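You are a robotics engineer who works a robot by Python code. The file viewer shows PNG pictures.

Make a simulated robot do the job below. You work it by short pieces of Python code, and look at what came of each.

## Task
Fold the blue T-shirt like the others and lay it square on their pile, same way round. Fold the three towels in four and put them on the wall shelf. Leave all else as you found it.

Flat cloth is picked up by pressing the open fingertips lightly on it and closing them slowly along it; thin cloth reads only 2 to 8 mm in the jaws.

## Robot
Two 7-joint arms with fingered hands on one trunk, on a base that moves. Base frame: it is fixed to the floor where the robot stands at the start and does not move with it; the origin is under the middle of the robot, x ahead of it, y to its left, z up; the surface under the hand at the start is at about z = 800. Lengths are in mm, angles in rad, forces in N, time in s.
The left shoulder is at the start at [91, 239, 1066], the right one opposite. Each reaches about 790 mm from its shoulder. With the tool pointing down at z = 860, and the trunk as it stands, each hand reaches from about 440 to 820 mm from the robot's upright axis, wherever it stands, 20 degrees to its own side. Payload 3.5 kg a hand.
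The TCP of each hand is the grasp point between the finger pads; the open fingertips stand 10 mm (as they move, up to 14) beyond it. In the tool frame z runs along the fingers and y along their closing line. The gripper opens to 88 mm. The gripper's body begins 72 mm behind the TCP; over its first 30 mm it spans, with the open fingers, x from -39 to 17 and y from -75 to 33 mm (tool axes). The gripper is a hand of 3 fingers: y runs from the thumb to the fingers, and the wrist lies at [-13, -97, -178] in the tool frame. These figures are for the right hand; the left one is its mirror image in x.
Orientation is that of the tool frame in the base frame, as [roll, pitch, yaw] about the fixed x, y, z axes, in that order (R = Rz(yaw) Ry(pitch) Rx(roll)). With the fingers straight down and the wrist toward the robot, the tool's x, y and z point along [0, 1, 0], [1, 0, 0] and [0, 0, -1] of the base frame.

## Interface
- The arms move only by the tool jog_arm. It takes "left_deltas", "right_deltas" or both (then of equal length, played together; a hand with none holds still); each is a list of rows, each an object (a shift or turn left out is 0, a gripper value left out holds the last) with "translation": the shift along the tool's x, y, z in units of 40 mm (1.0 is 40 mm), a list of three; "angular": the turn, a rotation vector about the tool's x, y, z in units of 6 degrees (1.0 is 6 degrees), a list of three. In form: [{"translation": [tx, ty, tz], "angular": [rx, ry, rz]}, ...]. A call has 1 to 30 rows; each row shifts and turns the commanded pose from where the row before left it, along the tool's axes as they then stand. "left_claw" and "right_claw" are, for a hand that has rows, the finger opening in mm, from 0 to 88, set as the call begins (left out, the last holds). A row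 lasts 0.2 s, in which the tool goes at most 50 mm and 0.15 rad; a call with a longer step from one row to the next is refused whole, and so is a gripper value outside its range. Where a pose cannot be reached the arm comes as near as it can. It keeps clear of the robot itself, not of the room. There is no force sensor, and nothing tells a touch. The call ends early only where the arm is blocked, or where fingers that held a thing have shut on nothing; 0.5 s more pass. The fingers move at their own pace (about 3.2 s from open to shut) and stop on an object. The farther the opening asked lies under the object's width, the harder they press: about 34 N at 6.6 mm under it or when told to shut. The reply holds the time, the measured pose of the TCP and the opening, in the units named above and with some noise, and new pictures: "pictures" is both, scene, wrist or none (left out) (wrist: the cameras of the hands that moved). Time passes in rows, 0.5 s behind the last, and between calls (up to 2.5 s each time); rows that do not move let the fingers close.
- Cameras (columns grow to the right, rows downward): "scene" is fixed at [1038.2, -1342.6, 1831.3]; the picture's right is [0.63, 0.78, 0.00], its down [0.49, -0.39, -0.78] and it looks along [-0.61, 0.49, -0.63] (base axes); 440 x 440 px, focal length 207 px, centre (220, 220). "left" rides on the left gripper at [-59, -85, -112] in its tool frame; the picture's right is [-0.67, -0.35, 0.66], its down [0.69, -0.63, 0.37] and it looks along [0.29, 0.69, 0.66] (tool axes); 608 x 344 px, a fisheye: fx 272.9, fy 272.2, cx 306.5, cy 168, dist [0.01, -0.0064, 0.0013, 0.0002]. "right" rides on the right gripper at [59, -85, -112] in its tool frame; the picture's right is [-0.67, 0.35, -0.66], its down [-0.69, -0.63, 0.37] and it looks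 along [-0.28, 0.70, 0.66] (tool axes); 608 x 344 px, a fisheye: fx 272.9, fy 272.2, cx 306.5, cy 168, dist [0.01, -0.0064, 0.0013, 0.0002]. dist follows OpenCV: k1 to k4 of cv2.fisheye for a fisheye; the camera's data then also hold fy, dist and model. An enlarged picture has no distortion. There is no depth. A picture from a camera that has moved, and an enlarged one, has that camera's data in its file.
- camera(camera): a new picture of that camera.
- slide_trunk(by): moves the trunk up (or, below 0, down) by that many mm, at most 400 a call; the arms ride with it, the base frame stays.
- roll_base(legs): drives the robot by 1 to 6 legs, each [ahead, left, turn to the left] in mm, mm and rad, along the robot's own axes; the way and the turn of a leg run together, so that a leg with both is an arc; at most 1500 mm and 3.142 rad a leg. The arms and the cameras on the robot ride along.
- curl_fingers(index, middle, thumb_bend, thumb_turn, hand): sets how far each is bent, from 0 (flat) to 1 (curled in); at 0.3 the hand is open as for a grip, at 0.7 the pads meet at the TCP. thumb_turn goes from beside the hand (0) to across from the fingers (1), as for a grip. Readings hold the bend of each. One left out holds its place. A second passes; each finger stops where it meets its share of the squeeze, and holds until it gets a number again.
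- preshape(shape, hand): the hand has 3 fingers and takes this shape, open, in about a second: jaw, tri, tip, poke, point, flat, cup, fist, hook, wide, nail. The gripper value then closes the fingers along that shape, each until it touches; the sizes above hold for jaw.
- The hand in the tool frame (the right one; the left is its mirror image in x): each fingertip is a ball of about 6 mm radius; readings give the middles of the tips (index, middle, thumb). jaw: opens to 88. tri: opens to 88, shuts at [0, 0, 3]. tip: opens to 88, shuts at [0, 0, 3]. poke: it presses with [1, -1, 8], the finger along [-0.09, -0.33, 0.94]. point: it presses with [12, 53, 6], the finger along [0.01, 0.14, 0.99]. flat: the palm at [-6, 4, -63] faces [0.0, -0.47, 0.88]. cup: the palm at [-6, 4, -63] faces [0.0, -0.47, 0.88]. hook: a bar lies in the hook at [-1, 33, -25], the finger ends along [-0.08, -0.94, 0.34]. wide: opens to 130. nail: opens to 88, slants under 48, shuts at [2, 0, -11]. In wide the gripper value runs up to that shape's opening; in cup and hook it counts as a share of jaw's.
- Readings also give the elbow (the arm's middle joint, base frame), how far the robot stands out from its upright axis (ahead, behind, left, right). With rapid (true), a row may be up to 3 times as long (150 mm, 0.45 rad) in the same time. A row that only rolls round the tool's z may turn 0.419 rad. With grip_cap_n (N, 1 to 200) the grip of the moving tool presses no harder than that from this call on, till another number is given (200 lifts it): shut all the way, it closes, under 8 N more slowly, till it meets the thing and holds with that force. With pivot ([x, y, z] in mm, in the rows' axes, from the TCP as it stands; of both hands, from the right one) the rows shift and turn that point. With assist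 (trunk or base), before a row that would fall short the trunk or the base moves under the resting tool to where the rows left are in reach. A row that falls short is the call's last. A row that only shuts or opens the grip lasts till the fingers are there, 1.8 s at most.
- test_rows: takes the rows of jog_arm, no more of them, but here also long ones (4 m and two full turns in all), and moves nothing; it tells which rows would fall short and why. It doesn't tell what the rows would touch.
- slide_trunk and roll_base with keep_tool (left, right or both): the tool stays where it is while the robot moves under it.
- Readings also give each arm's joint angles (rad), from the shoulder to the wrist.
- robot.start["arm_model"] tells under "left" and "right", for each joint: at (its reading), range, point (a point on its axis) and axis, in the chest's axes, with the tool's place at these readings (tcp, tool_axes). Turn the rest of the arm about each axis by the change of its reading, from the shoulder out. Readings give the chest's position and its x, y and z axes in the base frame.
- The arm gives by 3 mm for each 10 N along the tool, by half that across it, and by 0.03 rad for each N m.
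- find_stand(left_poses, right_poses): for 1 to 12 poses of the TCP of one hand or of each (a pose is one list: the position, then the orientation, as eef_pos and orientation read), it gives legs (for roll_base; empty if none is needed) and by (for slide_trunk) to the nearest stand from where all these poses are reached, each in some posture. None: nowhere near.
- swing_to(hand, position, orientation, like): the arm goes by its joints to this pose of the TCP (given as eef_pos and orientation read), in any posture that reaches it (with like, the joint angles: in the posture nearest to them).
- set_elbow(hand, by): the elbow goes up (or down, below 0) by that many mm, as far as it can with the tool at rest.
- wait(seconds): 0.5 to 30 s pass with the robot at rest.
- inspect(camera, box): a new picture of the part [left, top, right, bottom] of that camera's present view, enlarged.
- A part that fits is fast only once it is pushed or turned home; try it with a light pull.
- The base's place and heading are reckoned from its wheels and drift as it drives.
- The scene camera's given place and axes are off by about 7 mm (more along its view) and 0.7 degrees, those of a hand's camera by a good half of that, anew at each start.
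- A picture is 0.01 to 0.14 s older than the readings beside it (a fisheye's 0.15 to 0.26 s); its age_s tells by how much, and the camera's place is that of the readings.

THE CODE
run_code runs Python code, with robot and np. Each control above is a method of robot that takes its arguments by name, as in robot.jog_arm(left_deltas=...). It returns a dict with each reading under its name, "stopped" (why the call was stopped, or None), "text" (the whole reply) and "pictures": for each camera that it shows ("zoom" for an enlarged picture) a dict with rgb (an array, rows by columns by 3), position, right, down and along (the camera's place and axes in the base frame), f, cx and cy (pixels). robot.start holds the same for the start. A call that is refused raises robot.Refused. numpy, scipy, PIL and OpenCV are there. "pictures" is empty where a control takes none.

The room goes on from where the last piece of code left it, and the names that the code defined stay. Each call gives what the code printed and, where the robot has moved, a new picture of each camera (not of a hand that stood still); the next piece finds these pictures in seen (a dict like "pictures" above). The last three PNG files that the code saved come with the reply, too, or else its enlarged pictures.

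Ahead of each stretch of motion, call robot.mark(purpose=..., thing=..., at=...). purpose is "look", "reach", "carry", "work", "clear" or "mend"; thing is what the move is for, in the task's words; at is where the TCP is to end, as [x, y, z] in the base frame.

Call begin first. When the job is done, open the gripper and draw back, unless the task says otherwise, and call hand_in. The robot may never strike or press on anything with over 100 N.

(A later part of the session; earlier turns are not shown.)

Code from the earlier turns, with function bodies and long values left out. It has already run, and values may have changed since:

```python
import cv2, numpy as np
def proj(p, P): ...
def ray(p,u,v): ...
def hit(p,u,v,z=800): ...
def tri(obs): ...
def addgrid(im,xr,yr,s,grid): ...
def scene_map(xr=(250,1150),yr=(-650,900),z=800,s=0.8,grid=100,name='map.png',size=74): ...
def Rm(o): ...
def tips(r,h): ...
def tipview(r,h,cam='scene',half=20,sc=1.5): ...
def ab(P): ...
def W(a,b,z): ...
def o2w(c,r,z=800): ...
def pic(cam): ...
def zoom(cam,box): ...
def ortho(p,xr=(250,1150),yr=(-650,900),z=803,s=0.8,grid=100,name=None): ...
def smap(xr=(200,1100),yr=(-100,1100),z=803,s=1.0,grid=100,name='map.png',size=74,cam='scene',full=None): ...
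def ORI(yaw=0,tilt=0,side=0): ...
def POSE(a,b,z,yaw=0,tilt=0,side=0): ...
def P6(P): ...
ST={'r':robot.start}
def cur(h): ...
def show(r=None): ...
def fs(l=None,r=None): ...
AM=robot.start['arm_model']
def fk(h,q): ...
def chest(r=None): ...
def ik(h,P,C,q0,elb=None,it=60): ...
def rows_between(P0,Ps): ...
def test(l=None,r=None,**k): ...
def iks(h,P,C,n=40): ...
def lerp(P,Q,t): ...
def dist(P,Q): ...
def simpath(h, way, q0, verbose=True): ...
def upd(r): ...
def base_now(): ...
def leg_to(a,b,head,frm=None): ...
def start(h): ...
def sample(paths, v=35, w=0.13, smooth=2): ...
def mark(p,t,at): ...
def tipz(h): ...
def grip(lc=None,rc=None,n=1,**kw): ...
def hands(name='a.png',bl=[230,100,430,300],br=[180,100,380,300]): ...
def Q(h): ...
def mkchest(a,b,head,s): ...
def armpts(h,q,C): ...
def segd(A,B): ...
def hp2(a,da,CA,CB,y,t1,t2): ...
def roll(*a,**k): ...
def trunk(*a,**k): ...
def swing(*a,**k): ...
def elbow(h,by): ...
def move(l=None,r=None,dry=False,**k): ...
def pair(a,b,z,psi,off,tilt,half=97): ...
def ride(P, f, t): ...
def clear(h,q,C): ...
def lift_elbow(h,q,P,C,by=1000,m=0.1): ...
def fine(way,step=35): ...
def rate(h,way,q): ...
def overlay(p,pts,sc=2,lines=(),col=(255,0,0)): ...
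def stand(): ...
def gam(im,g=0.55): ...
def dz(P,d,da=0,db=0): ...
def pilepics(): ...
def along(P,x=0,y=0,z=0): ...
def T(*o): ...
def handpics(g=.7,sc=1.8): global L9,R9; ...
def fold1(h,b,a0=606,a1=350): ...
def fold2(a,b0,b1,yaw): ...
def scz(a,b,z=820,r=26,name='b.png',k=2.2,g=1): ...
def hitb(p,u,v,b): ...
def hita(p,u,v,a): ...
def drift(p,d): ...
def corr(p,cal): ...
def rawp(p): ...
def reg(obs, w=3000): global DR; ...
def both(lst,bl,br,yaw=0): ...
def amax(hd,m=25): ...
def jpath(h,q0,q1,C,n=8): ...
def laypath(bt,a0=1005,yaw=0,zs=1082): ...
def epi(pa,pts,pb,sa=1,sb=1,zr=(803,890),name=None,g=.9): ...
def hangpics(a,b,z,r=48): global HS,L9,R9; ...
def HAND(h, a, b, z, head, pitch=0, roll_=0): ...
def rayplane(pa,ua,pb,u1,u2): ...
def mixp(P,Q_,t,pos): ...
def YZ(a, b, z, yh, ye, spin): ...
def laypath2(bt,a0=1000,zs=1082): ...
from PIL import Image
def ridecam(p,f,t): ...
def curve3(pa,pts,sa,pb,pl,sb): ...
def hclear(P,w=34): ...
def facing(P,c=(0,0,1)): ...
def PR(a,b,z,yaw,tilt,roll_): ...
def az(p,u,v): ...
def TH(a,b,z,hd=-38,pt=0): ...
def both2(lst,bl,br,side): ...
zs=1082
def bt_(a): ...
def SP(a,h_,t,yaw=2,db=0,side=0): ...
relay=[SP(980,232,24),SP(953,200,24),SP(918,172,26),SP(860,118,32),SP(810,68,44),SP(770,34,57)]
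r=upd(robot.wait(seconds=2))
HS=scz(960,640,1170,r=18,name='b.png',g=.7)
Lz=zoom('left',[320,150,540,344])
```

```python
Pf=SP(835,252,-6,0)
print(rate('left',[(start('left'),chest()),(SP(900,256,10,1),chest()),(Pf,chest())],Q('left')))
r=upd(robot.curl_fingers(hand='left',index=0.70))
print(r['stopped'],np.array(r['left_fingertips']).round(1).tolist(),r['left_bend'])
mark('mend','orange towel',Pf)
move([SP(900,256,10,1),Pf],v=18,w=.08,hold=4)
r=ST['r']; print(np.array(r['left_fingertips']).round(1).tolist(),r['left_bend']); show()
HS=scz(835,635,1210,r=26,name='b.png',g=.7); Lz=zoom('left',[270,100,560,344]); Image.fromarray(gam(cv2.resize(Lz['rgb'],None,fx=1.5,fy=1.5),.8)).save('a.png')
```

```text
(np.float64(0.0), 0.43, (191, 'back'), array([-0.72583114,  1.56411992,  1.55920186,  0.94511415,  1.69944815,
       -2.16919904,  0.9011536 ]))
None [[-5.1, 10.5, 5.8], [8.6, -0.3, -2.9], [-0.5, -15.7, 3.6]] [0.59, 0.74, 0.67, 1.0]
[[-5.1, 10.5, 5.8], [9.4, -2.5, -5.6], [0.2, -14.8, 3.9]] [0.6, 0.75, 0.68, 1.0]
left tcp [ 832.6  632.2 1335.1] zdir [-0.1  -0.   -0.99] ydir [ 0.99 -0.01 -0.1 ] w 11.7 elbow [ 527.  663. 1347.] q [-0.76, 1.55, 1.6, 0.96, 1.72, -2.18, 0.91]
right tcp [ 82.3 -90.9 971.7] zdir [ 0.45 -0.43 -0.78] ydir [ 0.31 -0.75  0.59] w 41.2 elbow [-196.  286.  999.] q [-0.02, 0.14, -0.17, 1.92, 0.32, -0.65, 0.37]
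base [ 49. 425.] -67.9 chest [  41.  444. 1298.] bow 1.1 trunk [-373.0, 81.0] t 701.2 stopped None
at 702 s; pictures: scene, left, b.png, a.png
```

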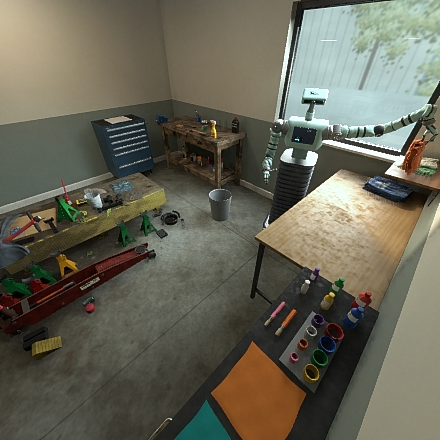

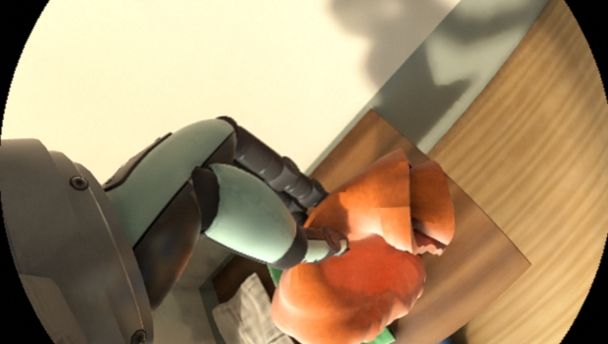

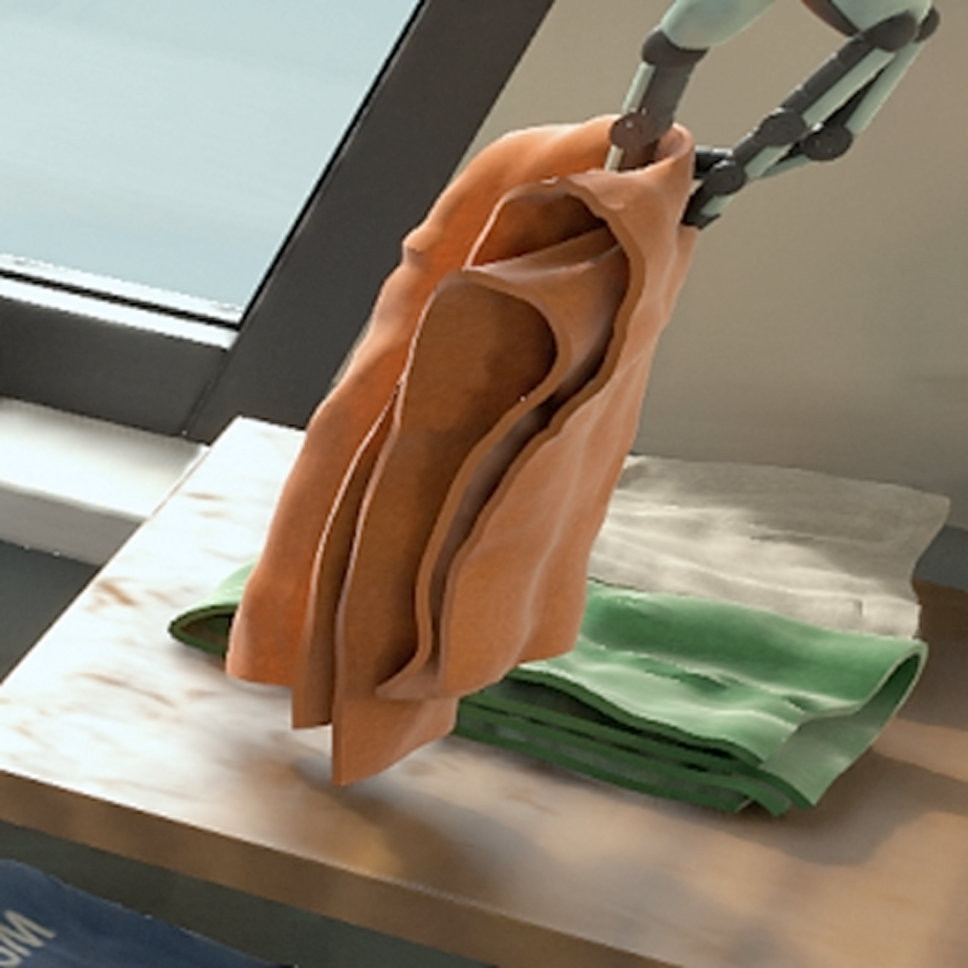

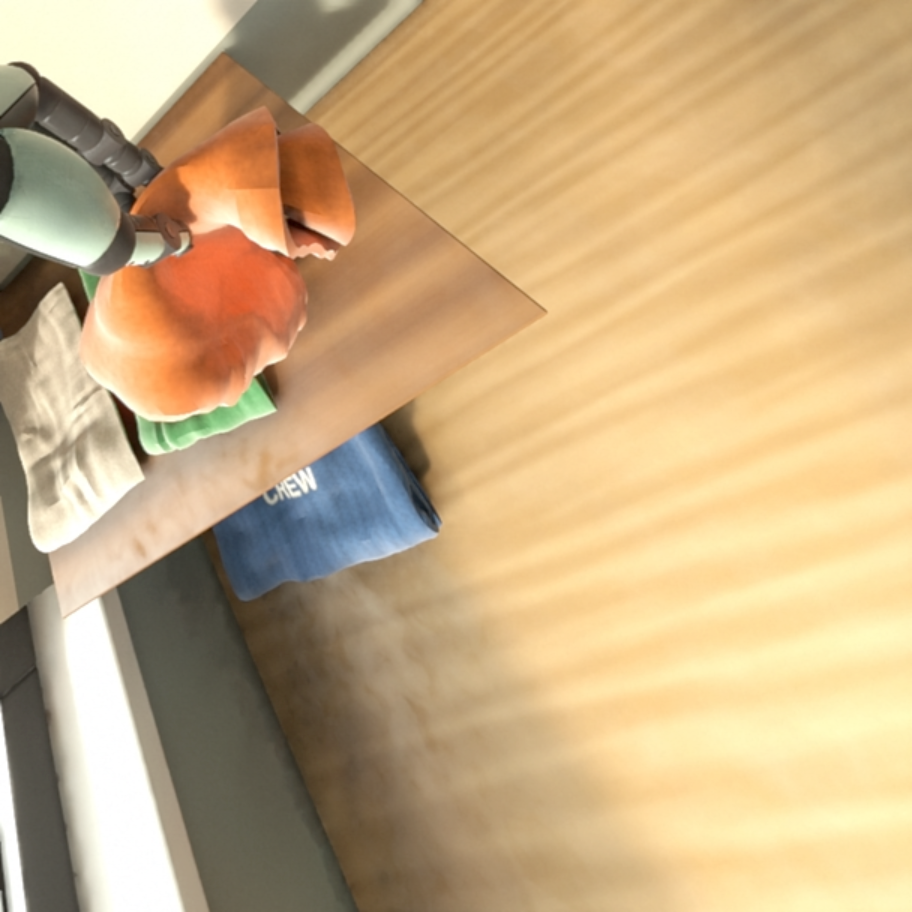

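```python
for n,(u,v,z_) in dict(b_inner=(338,785,1106),b_outer=(296,727,1121),foot=(232,678,1118),b_mid=(400,757,1106),b_apex=(455,735,1106),t_inner=(377,692,1148),t_outer=(440,695,1158),t_mid=(520,660,1155),t_far=(572,652,1150)).items():
    print(n,ab(hit(HS,u/2.2,v/2.2,z_)).round())
print('shelf corner',ab(hit(Lz,546/1.5,312/1.5,1082)).round(),ab(hit(Lz,222/1.5,53/1.5,1082)).round(),'green',ab(hit(Lz,277/1.5,411/1.5,1088)).round(),ab(hit(Lz,150/1.5,454/1.5,1092)).round())
for n,(u,v,z_) in dict(ridge_in=(265,108,1325),ridge_in2=(320,125,1305),ridge_fold=(90,360,1315),fold_side=(170,420,1270),fold_low=(290,355,1150),open_low=(325,257,1120)).items():
    print(n,ab(hit(Lz,u/1.5,v/1.5,z_)).round())
```

```text
b_inner [ 844.  588. 1106.]
b_outer [ 821.  594. 1121.]
foot [ 789.  636. 1118.]
b_mid [ 854.  637. 1106.]
b_apex [ 864.  677. 1106.]
t_inner [ 839.  578. 1148.]
t_outer [ 857.  565. 1158.]
t_mid [ 870.  635. 1155.]
t_far [ 882.  675. 1150.]
shelf corner [ 721.  541. 1082.] [1072.  559. 1082.] green [ 748.  741. 1088.] [ 770.  880. 1092.]
ridge_in [ 835.  573. 1325.]
ridge_in2 [ 824.  563. 1305.]
ridge_fold [ 805.  707. 1315.]
fold_side [ 772.  712. 1270.]
fold_low [ 773.  682. 1150.]
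open_low [ 814.  622. 1120.]
at 702 s; pictures: none, as the robot has not moved
```

```python
cu=[SP(770,238,0,-25,-4),SP(803,202,2,-25,-4),SP(848,160,5,-20,-3),SP(898,110,10,-12),SP(942,64,16,-5),SP(970,42,20,0)]
simpath('left',[(start('left'),chest())]+[(P,chest()) for P in cu],Q('left'))
if move(cu,dry=True,v=16,w=.09):
    mark('mend','orange towel',cu[-1])
    move(cu,v=[16,13,16,16,16,12],w=.09)
    r=ST['r']; print(np.array(r['left_fingertips']).round(1).tolist(),r['left_bend']); show()
    HS=scz(870,635,1110,r=22,name='b.png',g=.7); Lz=zoom('left',[270,100,560,344]); Image.fromarray(gam(cv2.resize(Lz['rgb'],None,fx=1.5,fy=1.5),.8)).save('a.png')
```

```text
left [ 835.  633. 1334.] q [-0.75  1.57  1.57  0.94  1.71 -2.16  0.9 ] elb [ 529.  664. 1348.] margin 0.40 err 0.3
  left [ 770.  626. 1320.] q [-0.71  1.29  1.69  1.38  2.01 -2.31  0.76] elb [ 500.  709. 1283.] margin 0.41 err 0.1
  left [ 803.  628. 1284.] q [-0.54  1.26  1.57  1.31  1.81 -2.18  0.58] elb [ 510.  692. 1257.] margin 0.53 err 0.0
  left [ 848.  631. 1242.] q [-0.4   1.23  1.46  1.21  1.54 -1.94  0.41] elb [ 519.  673. 1236.] margin 0.66 err 0.0
  left [ 898.  636. 1192.] q [-0.29  1.18  1.34  1.09  1.26 -1.6   0.29] elb [ 524.  655. 1215.] margin 0.79 err 0.0
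  left [ 942.  638. 1146.] q [-0.19  1.15  1.22  0.94  1.03 -1.24  0.21] elb [ 530.  636. 1201.] margin 0.89 err 0.0
  left [ 970.  639. 1124.] q [-0.11  1.16  1.13  0.8   0.88 -1.    0.19] elb [ 538.  620. 1202.] margin 0.76 err 0.0
23 rows: every row is in reach
[[-5.1, 10.5, 5.8], [8.8, -1.2, -4.7], [0.2, -14.8, 3.9]] [0.59, 0.74, 0.68, 1.0]
left tcp [ 969.3  638.3 1125.1] zdir [ 0.35  0.   -0.94] ydir [ 0.94 -0.    0.35] w 11.2 elbow [ 535.  622. 1203.] q [-0.14, 1.16, 1.13, 0.82, 0.91, -1.0, 0.2]
right tcp [ 82.2 -91.1 971.5] zdir [ 0.45 -0.43 -0.78] ydir [ 0.31 -0.75  0.59] w 41.2 elbow [-196.  286.  999.] q [-0.02, 0.13, -0.17, 1.92, 0.32, -0.65, 0.37]
base [ 49. 425.] -67.9 chest [  41.  444. 1298.] bow 1.1 trunk [-373.0, 81.0] t 709.9 stopped None
at 710 s; pictures: scene, left, b.png, a.png
```

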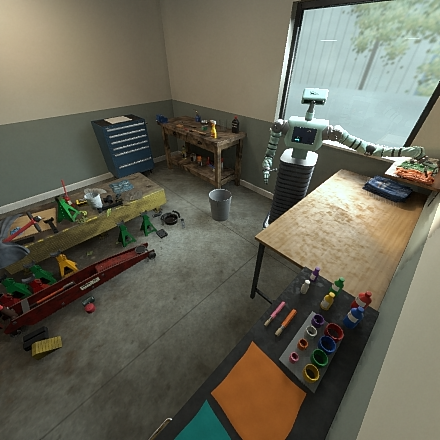

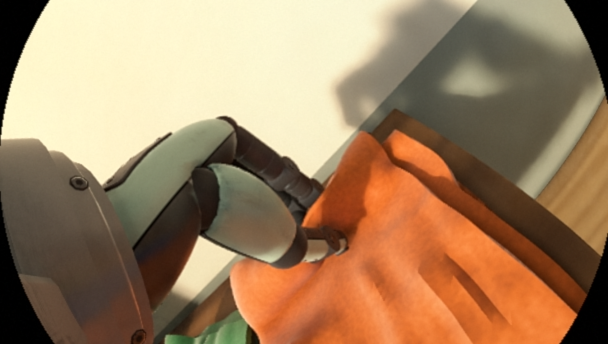

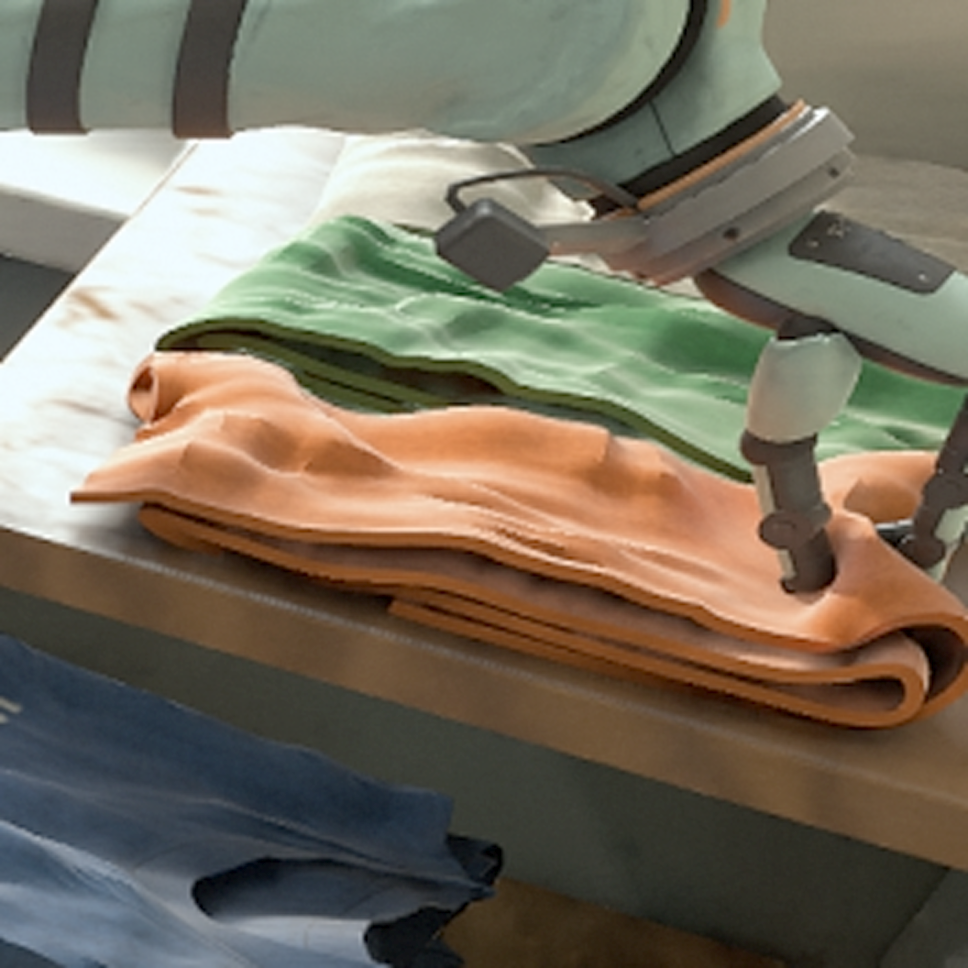

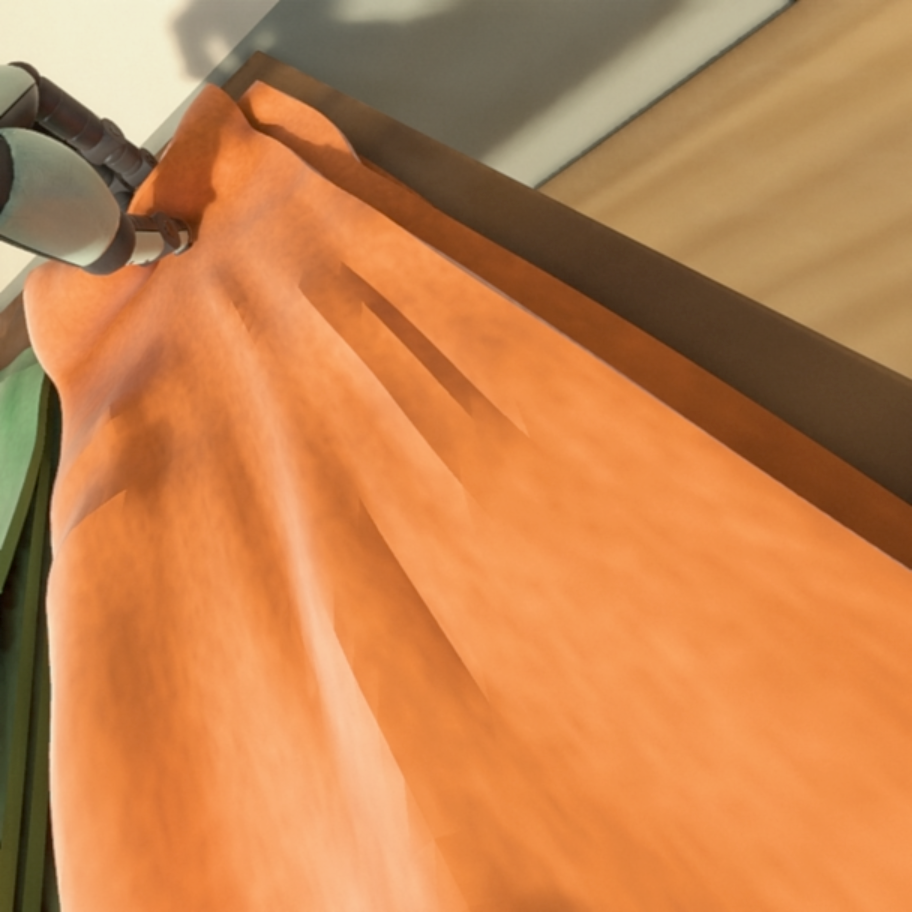

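```python
for n,(u,v,z_) in dict(top_outer=(72,497,1103),top_inner=(140,512,1096),top_foldend=(140,385,1110),low_inner=(388,597,1090),low_outer=(390,610,1085),fold_inner=(925,685,1100),fold_bottom=(880,722,1085)).items():
    print(n,ab(hit(HS,u/2.2,v/2.2,z_)).round())
for n,(u,v,z_) in dict(ridge_in=(215,85,1120),inner=(258,80,1110),ridge_fold=(25,290,1120),side1=(62,400,1112),side2=(55,900,1108),e1=(910,570,1108),e2=(910,510,1098)).items():
    print(n,ab(hit(Lz,u/1.5,v/1.5,z_)).round())
Z6=scz(790,635,1100,r=11,name='a.png',g=.65); Z7=scz(950,635,1100,r=13,name='b.png',g=.65)
```

```text
top_outer [ 770.  553. 1103.]
top_inner [ 788.  577. 1096.]
top_foldend [ 761.  653. 1110.]
low_inner [ 862.  584. 1090.]
low_outer [ 864.  587. 1085.]
fold_inner [ 997.  618. 1100.]
fold_bottom [ 993.  617. 1085.]
ridge_in [1013.  588. 1120.]
inner [1006.  572. 1110.]
ridge_fold [ 999.  741. 1120.]
side1 [ 931.  709. 1112.]
side2 [ 847.  706. 1108.]
e1 [ 856.  569. 1108.]
e2 [ 860.  563. 1098.]
at 710 s; pictures: a.png, b.png
```

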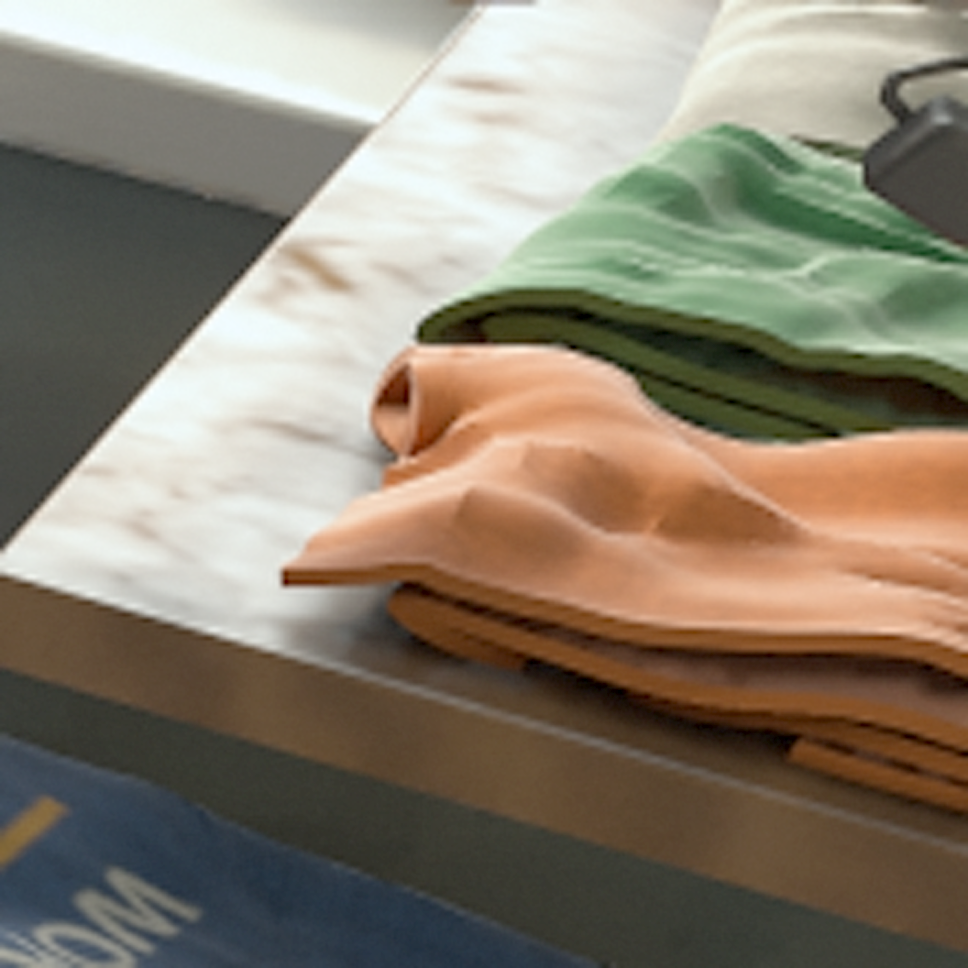

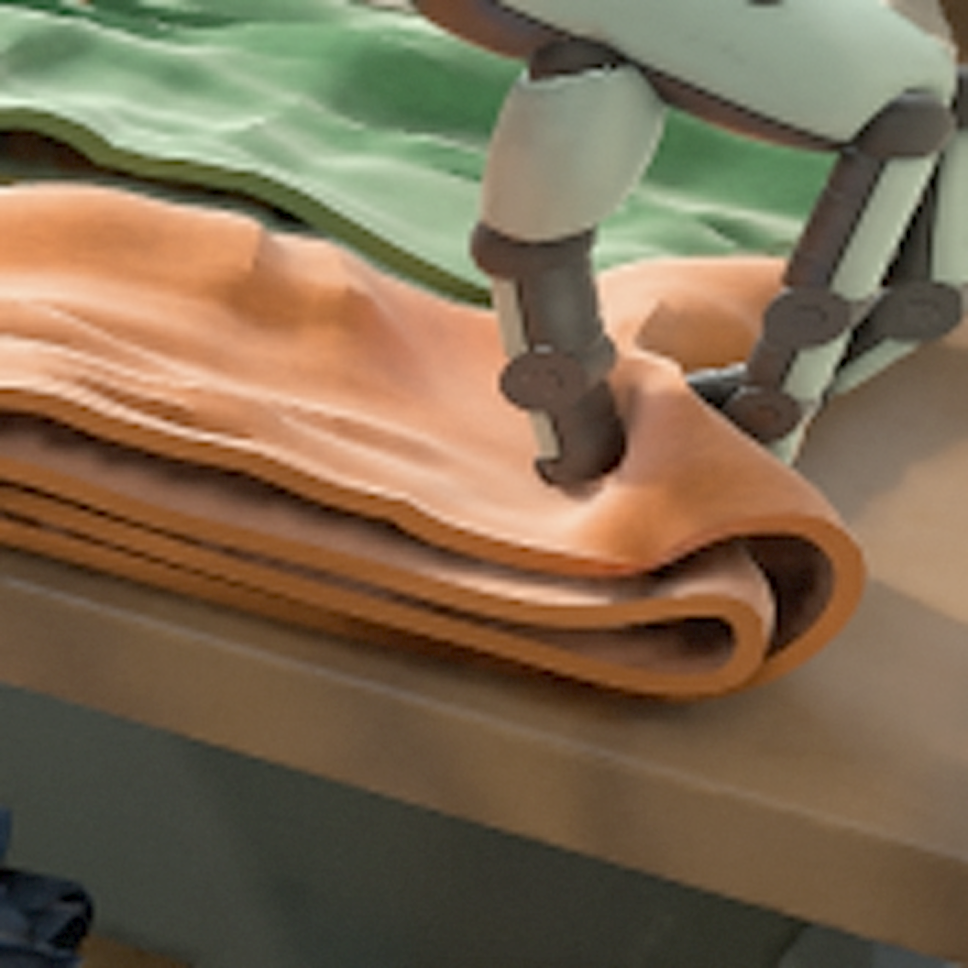

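```python
lift=[SP(978,90,20,-3),SP(976,160,20,-5),SP(968,225,21,-6),SP(962,254,22,-6)]
if move(lift,dry=True,v=18,w=.09):
    mark('mend','orange towel',lift[-1])
    move(lift,v=[14,18,18,12],w=.09,hold=3)
    r=ST['r']; print(np.array(r['left_fingertips']).round(1).tolist(),r['left_bend']); show()
    HS=scz(950,640,1180,r=20,name='b.png',g=.7); Lz=zoom('left',[300,110,560,344]); Image.fromarray(gam(cv2.resize(Lz['rgb'],None,fx=1.5,fy=1.5),.8)).save('a.png')
```

```text
12 rows: every row is in reach
[[-5.1, 10.5, 5.8], [8.8, -1.2, -4.7], [0.2, -14.8, 3.9]] [0.6, 0.74, 0.68, 1.0]
left tcp [ 960.5  638.3 1336.9] zdir [ 0.37 -0.04 -0.93] ydir [ 0.92 -0.1   0.38] w 11.1 elbow [ 555.  611. 1335.] q [-0.11, 1.6, 1.32, 0.59, 1.1, -1.35, 0.13]
right tcp [ 82.4 -91.1 971.5] zdir [ 0.45 -0.43 -0.78] ydir [ 0.31 -0.75  0.59] w 41.2 elbow [-196.  286.  999.] q [-0.02, 0.14, -0.17, 1.92, 0.32, -0.65, 0.37]
base [ 49. 425.] -67.9 chest [  42.  444. 1298.] bow 1.1 trunk [-373.0, 81.0] t 714.1 stopped None
at 715 s; pictures: scene, left, b.png, a.png
```

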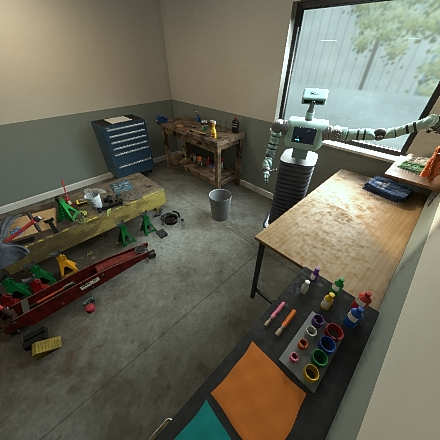

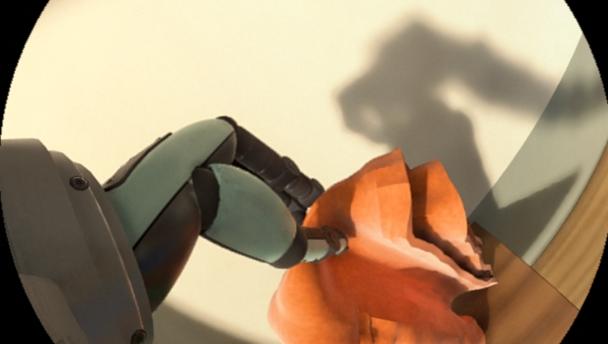

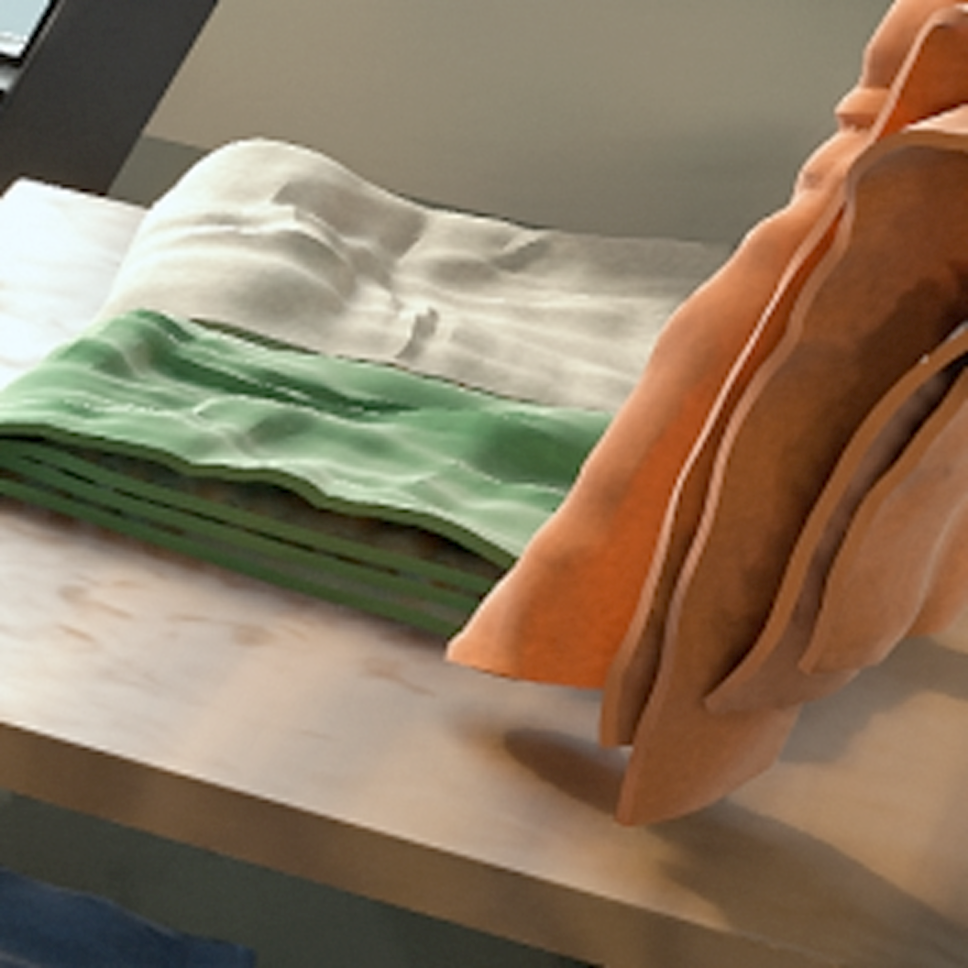

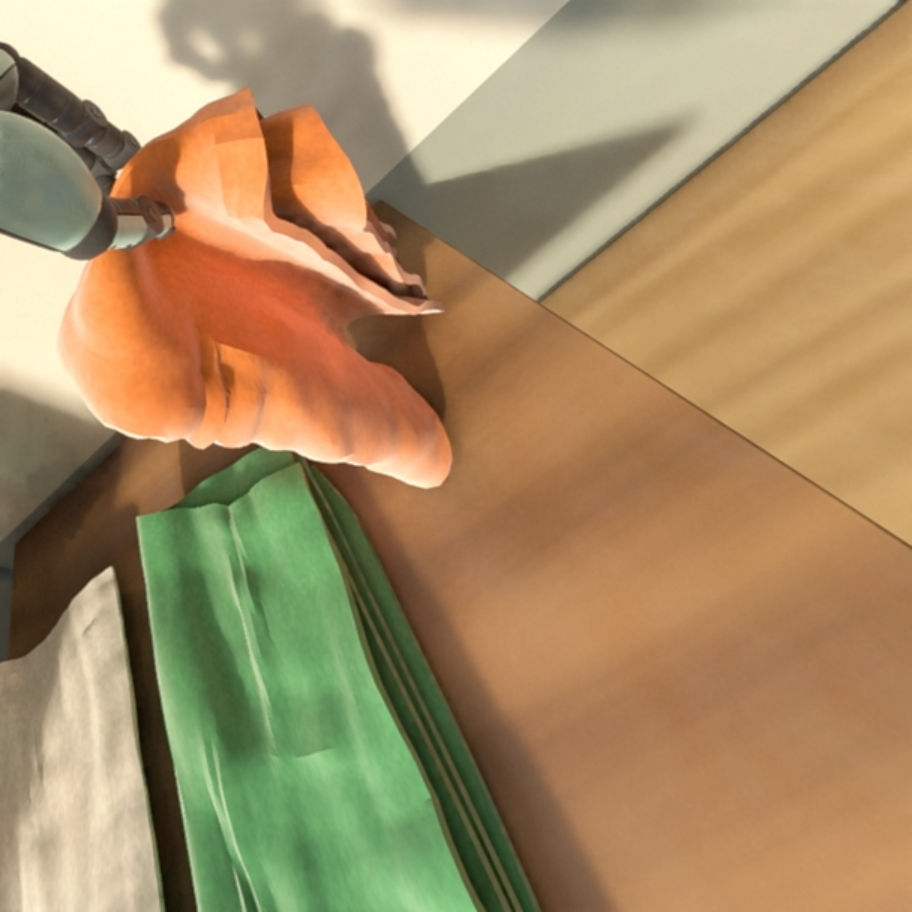

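```python
show()
HS=scz(930,630,1200,r=40,name=None)
Image.fromarray(gam(cv2.resize(HS['rgb'],None,fx=2.2,fy=2.2,interpolation=cv2.INTER_CUBIC),.75)).save('b.png')
L9=pic('left'); R9=pic('right')
Image.fromarray(gam(cv2.resize(L9['rgb'],None,fx=2,fy=2,interpolation=cv2.INTER_CUBIC),.8)).save('c.png')
S9=pic('scene')
Image.fromarray(cv2.resize(S9['rgb'],None,fx=2,fy=2,interpolation=cv2.INTER_CUBIC)).save('a.png')
print(HS['rgb'].shape)
```

```text
left tcp [ 960.5  638.3 1336.9] zdir [ 0.37 -0.04 -0.93] ydir [ 0.92 -0.1   0.38] w 11.1 elbow [ 555.  611. 1335.] q [-0.11, 1.6, 1.32, 0.59, 1.1, -1.35, 0.13]
right tcp [ 82.4 -91.1 971.5] zdir [ 0.45 -0.43 -0.78] ydir [ 0.31 -0.75  0.59] w 41.2 elbow [-196.  286.  999.] q [-0.02, 0.14, -0.17, 1.92, 0.32, -0.65, 0.37]
base [ 49. 425.] -67.9 chest [  42.  444. 1298.] bow 1.1 trunk [-373.0, 81.0] t 714.1 stopped None
(440, 440, 3)
at 717 s; pictures: b.png, c.png, a.png
```

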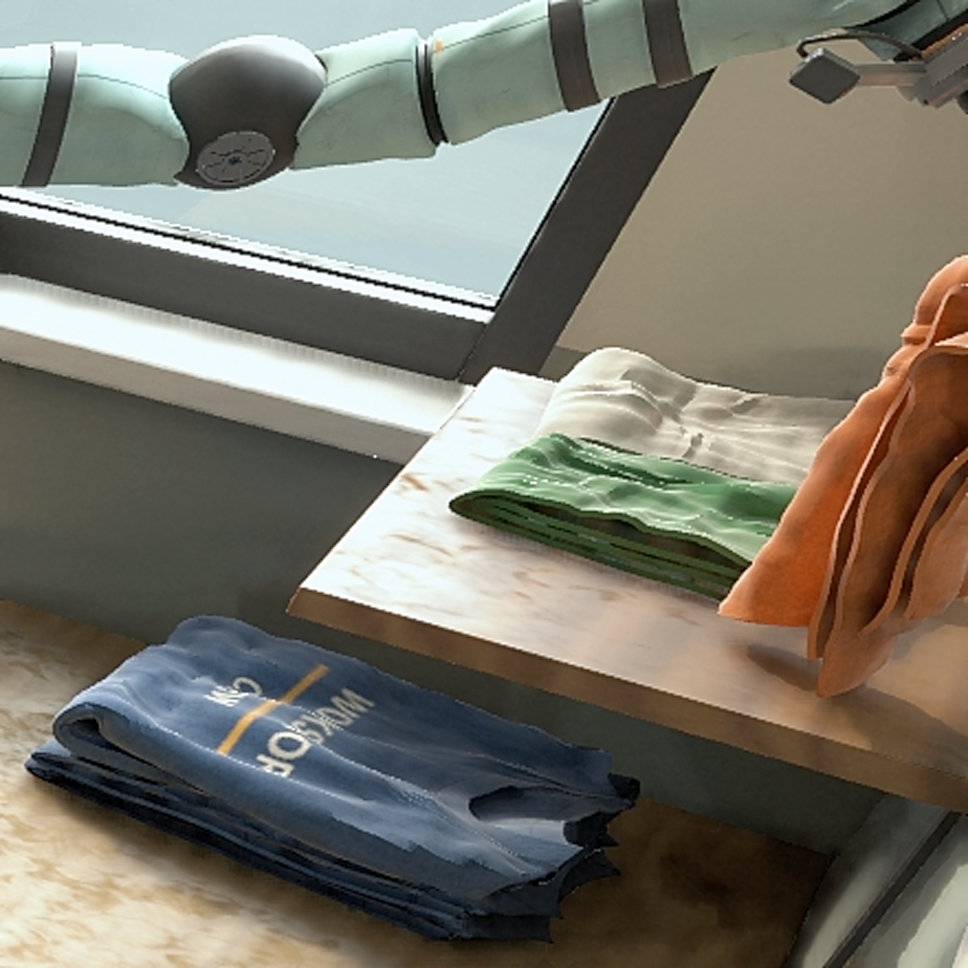

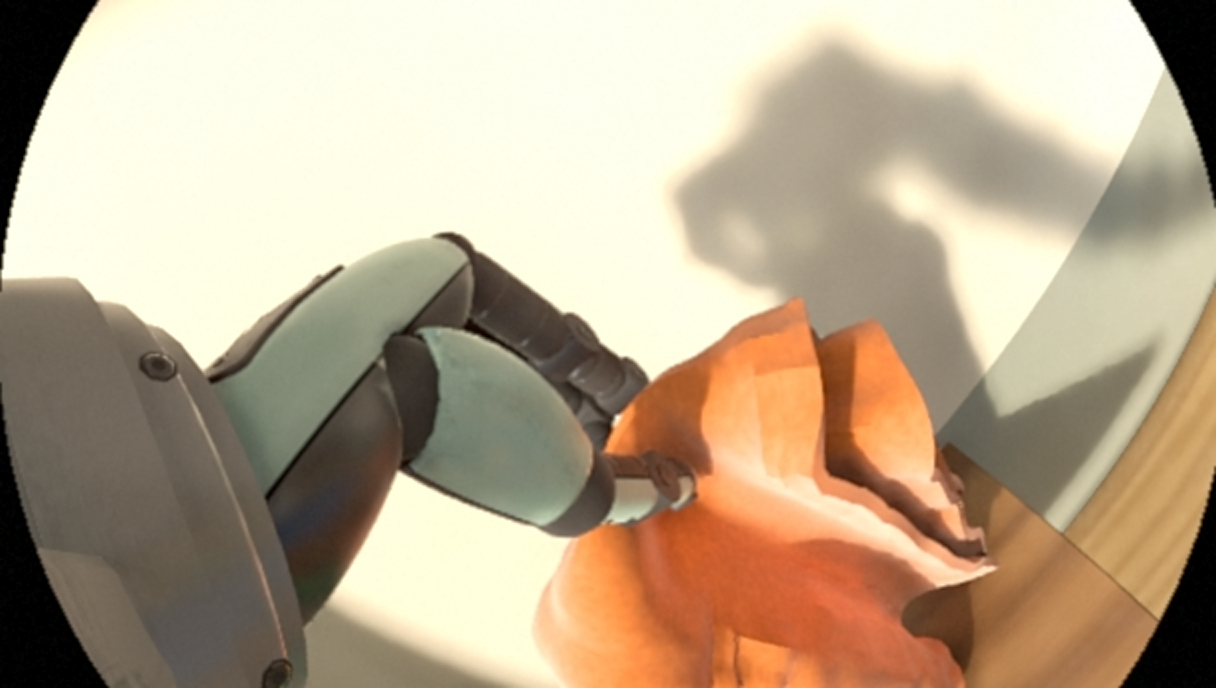

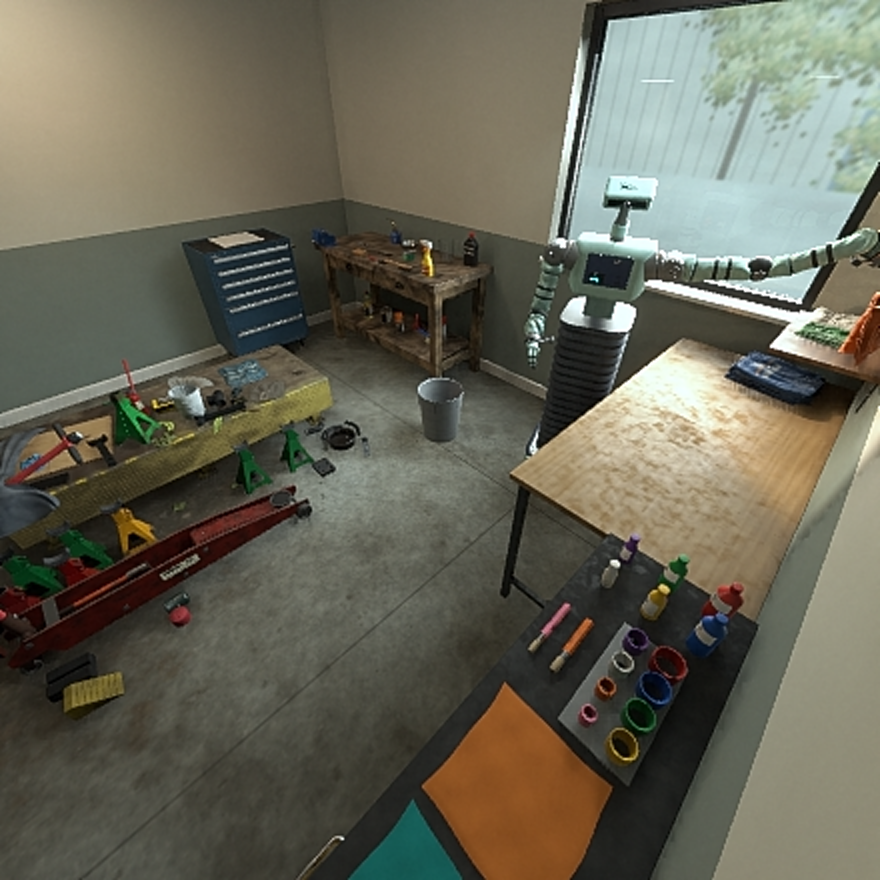

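```python
HS=zoom('scene',[410,152,440,182])
Image.fromarray(gam(cv2.resize(HS['rgb'],None,fx=2.2,fy=2.2,interpolation=cv2.INTER_CUBIC),.7)).save('b.png')
LZ=zoom('left',[330,130,544,344])
print(LZ['rgb'].shape)
Image.fromarray(gam(cv2.resize(LZ['rgb'],None,fx=2,fy=2,interpolation=cv2.INTER_CUBIC),1)).save('c.png')
print(ab(L9['position']).round(), ab(HS['position']).round())
```

```text
(608, 608, 3)
[ 836.  593. 1410.] [  954. -1405.  1830.]
at 717 s; pictures: b.png, c.png
```

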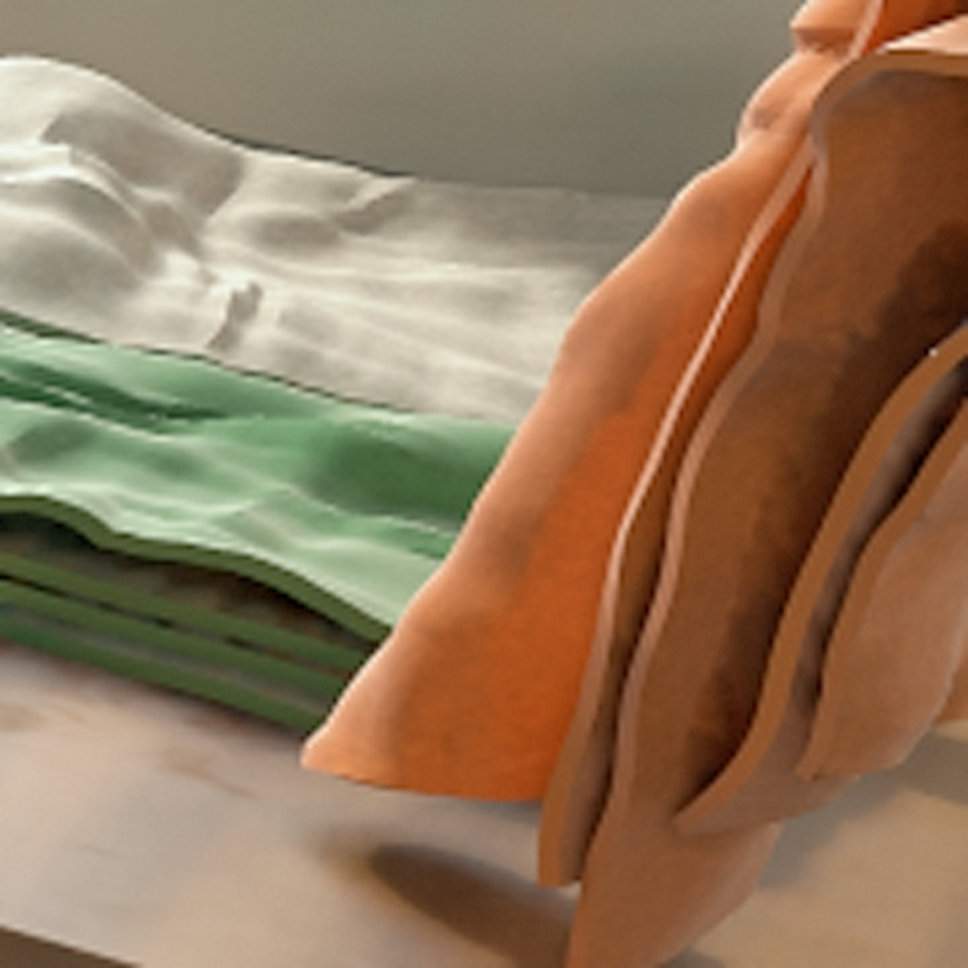

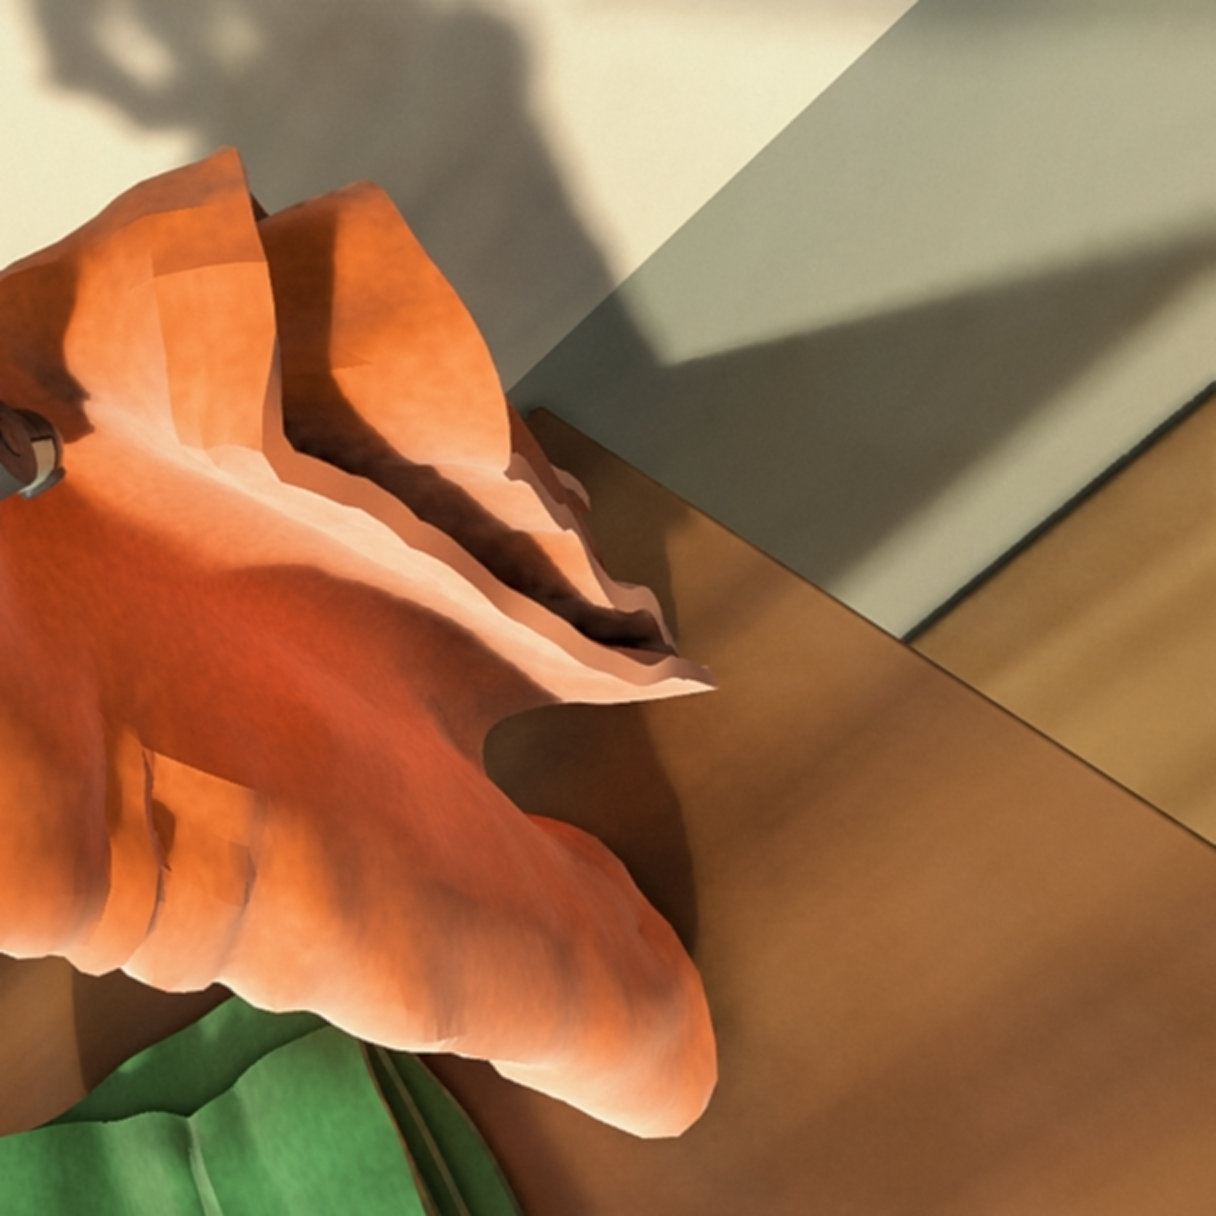

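```python
s=2.2
print('fold foot',T((HS,305/s,760/s),(LZ,700/2,1105/2)))
print('L1 corner',T((HS,545/s,882/s),(LZ,717/2,688/2)))
print('L2 corner',T((HS,570/s,1000/s),(LZ,708/2,668/2)))
print('L3 corner',T((HS,678/s,828/s),(LZ,677/2,650/2)))
print('L4 corner',T((HS,800/s,775/s),(LZ,585/2,505/2)))
# bottom edge of the outer layer
for uv in [(717,688),(560,703),(490,730),(487,770),(525,815),(600,845),(680,950),(717,1060),(660,1137)]:
    print(uv,[ab(hit(LZ,uv[0]/2,uv[1]/2,z)).round().tolist() for z in (1110,1130)])
print(zs)
for P in relay: print(ab(P[0]).round(),ab(P[1][:,2]).round(2))
print()
for P in cu: print(ab(P[0]).round(),ab(P[1][:,2]).round(2))
```

```text
fold foot ([912.0, 661.0, 1104.0], 0.1)
L1 corner ([962.0, 592.0, 1118.0], 0.6)
L2 corner ([978.0, 589.0, 1095.0], 1.6)
L3 corner ([971.0, 592.0, 1134.0], 5.8)
L4 corner ([989.0, 579.0, 1159.0], 0.6)
(717, 688) [[965.0, 592.0, 1110.0], [956.0, 592.0, 1130.0]]
(560, 703) [[983.0, 624.0, 1110.0], [973.0, 622.0, 1130.0]]
(490, 730) [[988.0, 644.0, 1110.0], [978.0, 641.0, 1130.0]]
(487, 770) [[981.0, 652.0, 1110.0], [971.0, 648.0, 1130.0]]
(525, 815) [[968.0, 651.0, 1110.0], [959.0, 648.0, 1130.0]]
(600, 845) [[954.0, 641.0, 1110.0], [946.0, 638.0, 1130.0]]
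(680, 950) [[931.0, 642.0, 1110.0], [925.0, 639.0, 1130.0]]
(717, 1060) [[915.0, 651.0, 1110.0], [910.0, 647.0, 1130.0]]
(660, 1137) [[910.0, 671.0, 1110.0], [905.0, 666.0, 1130.0]]
1082
[ 980.  640. 1314.] [ 0.41  0.01 -0.91]
[ 953.  638. 1282.] [ 0.41  0.01 -0.91]
[ 918.  637. 1254.] [ 0.44  0.02 -0.9 ]
[ 860.  634. 1200.] [ 0.53  0.02 -0.85]
[ 810.  632. 1150.] [ 0.69  0.02 -0.72]
[ 770.  630. 1116.] [ 0.84  0.03 -0.54]

[ 770.  626. 1320.] [ 0.  0. -1.]
[ 803.  628. 1284.] [ 0.03 -0.01 -1.  ]
[ 848.  631. 1242.] [ 0.08 -0.03 -1.  ]
[ 898.  636. 1192.] [ 0.17 -0.04 -0.98]
[ 942.  638. 1146.] [ 0.27 -0.02 -0.96]
[ 970.  639. 1124.] [ 0.34  0.   -0.94]
at 717 s; pictures: none, as the robot has not moved
```

```python
for a in (990,1005,1020,1035):
    for h_ in (150,190):
        row=[]
        for t in (30,40,50,60,70):
            q,e,ea,el=ik('left',SP(a,h_,t,0),chest(),Q('left'))
            row.append('t%d e%.0f q4=%.2f q6=%.2f'%(t,e+ea*100,q[3],q[5]))
        print(a,h_,row)
print(AM['left']['range'])
print({k:v for k,v in ST['r'].items() if 'stand' in k or 'out' in k})
```

```text
990 150 ['t30 e0 q4=0.81 q6=-0.98', 't40 e0 q4=0.97 q6=-0.80', 't50 e0 q4=1.05 q6=-0.58', 't60 e0 q4=1.06 q6=-0.30', 't70 e0 q4=0.99 q6=0.06']
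990 190 ['t30 e0 q4=0.76 q6=-1.03', 't40 e0 q4=0.95 q6=-0.88', 't50 e0 q4=1.05 q6=-0.67', 't60 e0 q4=1.08 q6=-0.41', 't70 e0 q4=1.04 q6=-0.08']
1005 150 ['t30 e0 q4=0.61 q6=-0.87', 't40 e0 q4=0.83 q6=-0.73', 't50 e0 q4=0.92 q6=-0.51', 't60 e0 q4=0.93 q6=-0.22', 't70 e1 q4=0.86 q6=0.17']
1005 190 ['t30 e0 q4=0.55 q6=-0.91', 't40 e0 q4=0.81 q6=-0.79', 't50 e0 q4=0.92 q6=-0.60', 't60 e0 q4=0.96 q6=-0.33', 't70 e0 q4=0.91 q6=0.02']
1020 150 ['t30 e1 q4=0.19 q6=-0.70', 't40 e0 q4=0.64 q6=-0.63', 't50 e0 q4=0.77 q6=-0.43', 't60 e0 q4=0.78 q6=-0.10', 't70 e0 q4=0.68 q6=0.30']
1020 190 ['t30 e5 q4=0.19 q6=-0.78', 't40 e0 q4=0.61 q6=-0.69', 't50 e0 q4=0.77 q6=-0.51', 't60 e0 q4=0.81 q6=-0.24', 't70 e0 q4=0.75 q6=0.16']
1035 150 ['t30 e25 q4=0.06 q6=-0.62', 't40 e1 q4=0.31 q6=-0.50', 't50 e0 q4=0.55 q6=-0.32', 't60 e0 q4=0.56 q6=0.14', 't70 e1 q4=0.42 q6=0.46']
1035 190 ['t30 e25 q4=0.08 q6=-0.68', 't40 e1 q4=0.19 q6=-0.54', 't50 e0 q4=0.56 q6=-0.41', 't60 e1 q4=0.62 q6=-0.05', 't70 e1 q4=0.54 q6=0.33']
[[-1.15192, 2.96706], [-0.40143, 2.56563], [-2.56563, 2.56563], [0.03491, 2.51327], [-2.86234, 2.86234], [-2.86234, 2.86234], [-3.00197, 3.00197]]
{"left joints allow a turn about the tool's z of": [0.175, -0.873], 'stands out': [520.0, 260.0, 960.0, 330.0]}
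at 717 s; pictures: none, as the robot has not moved
```

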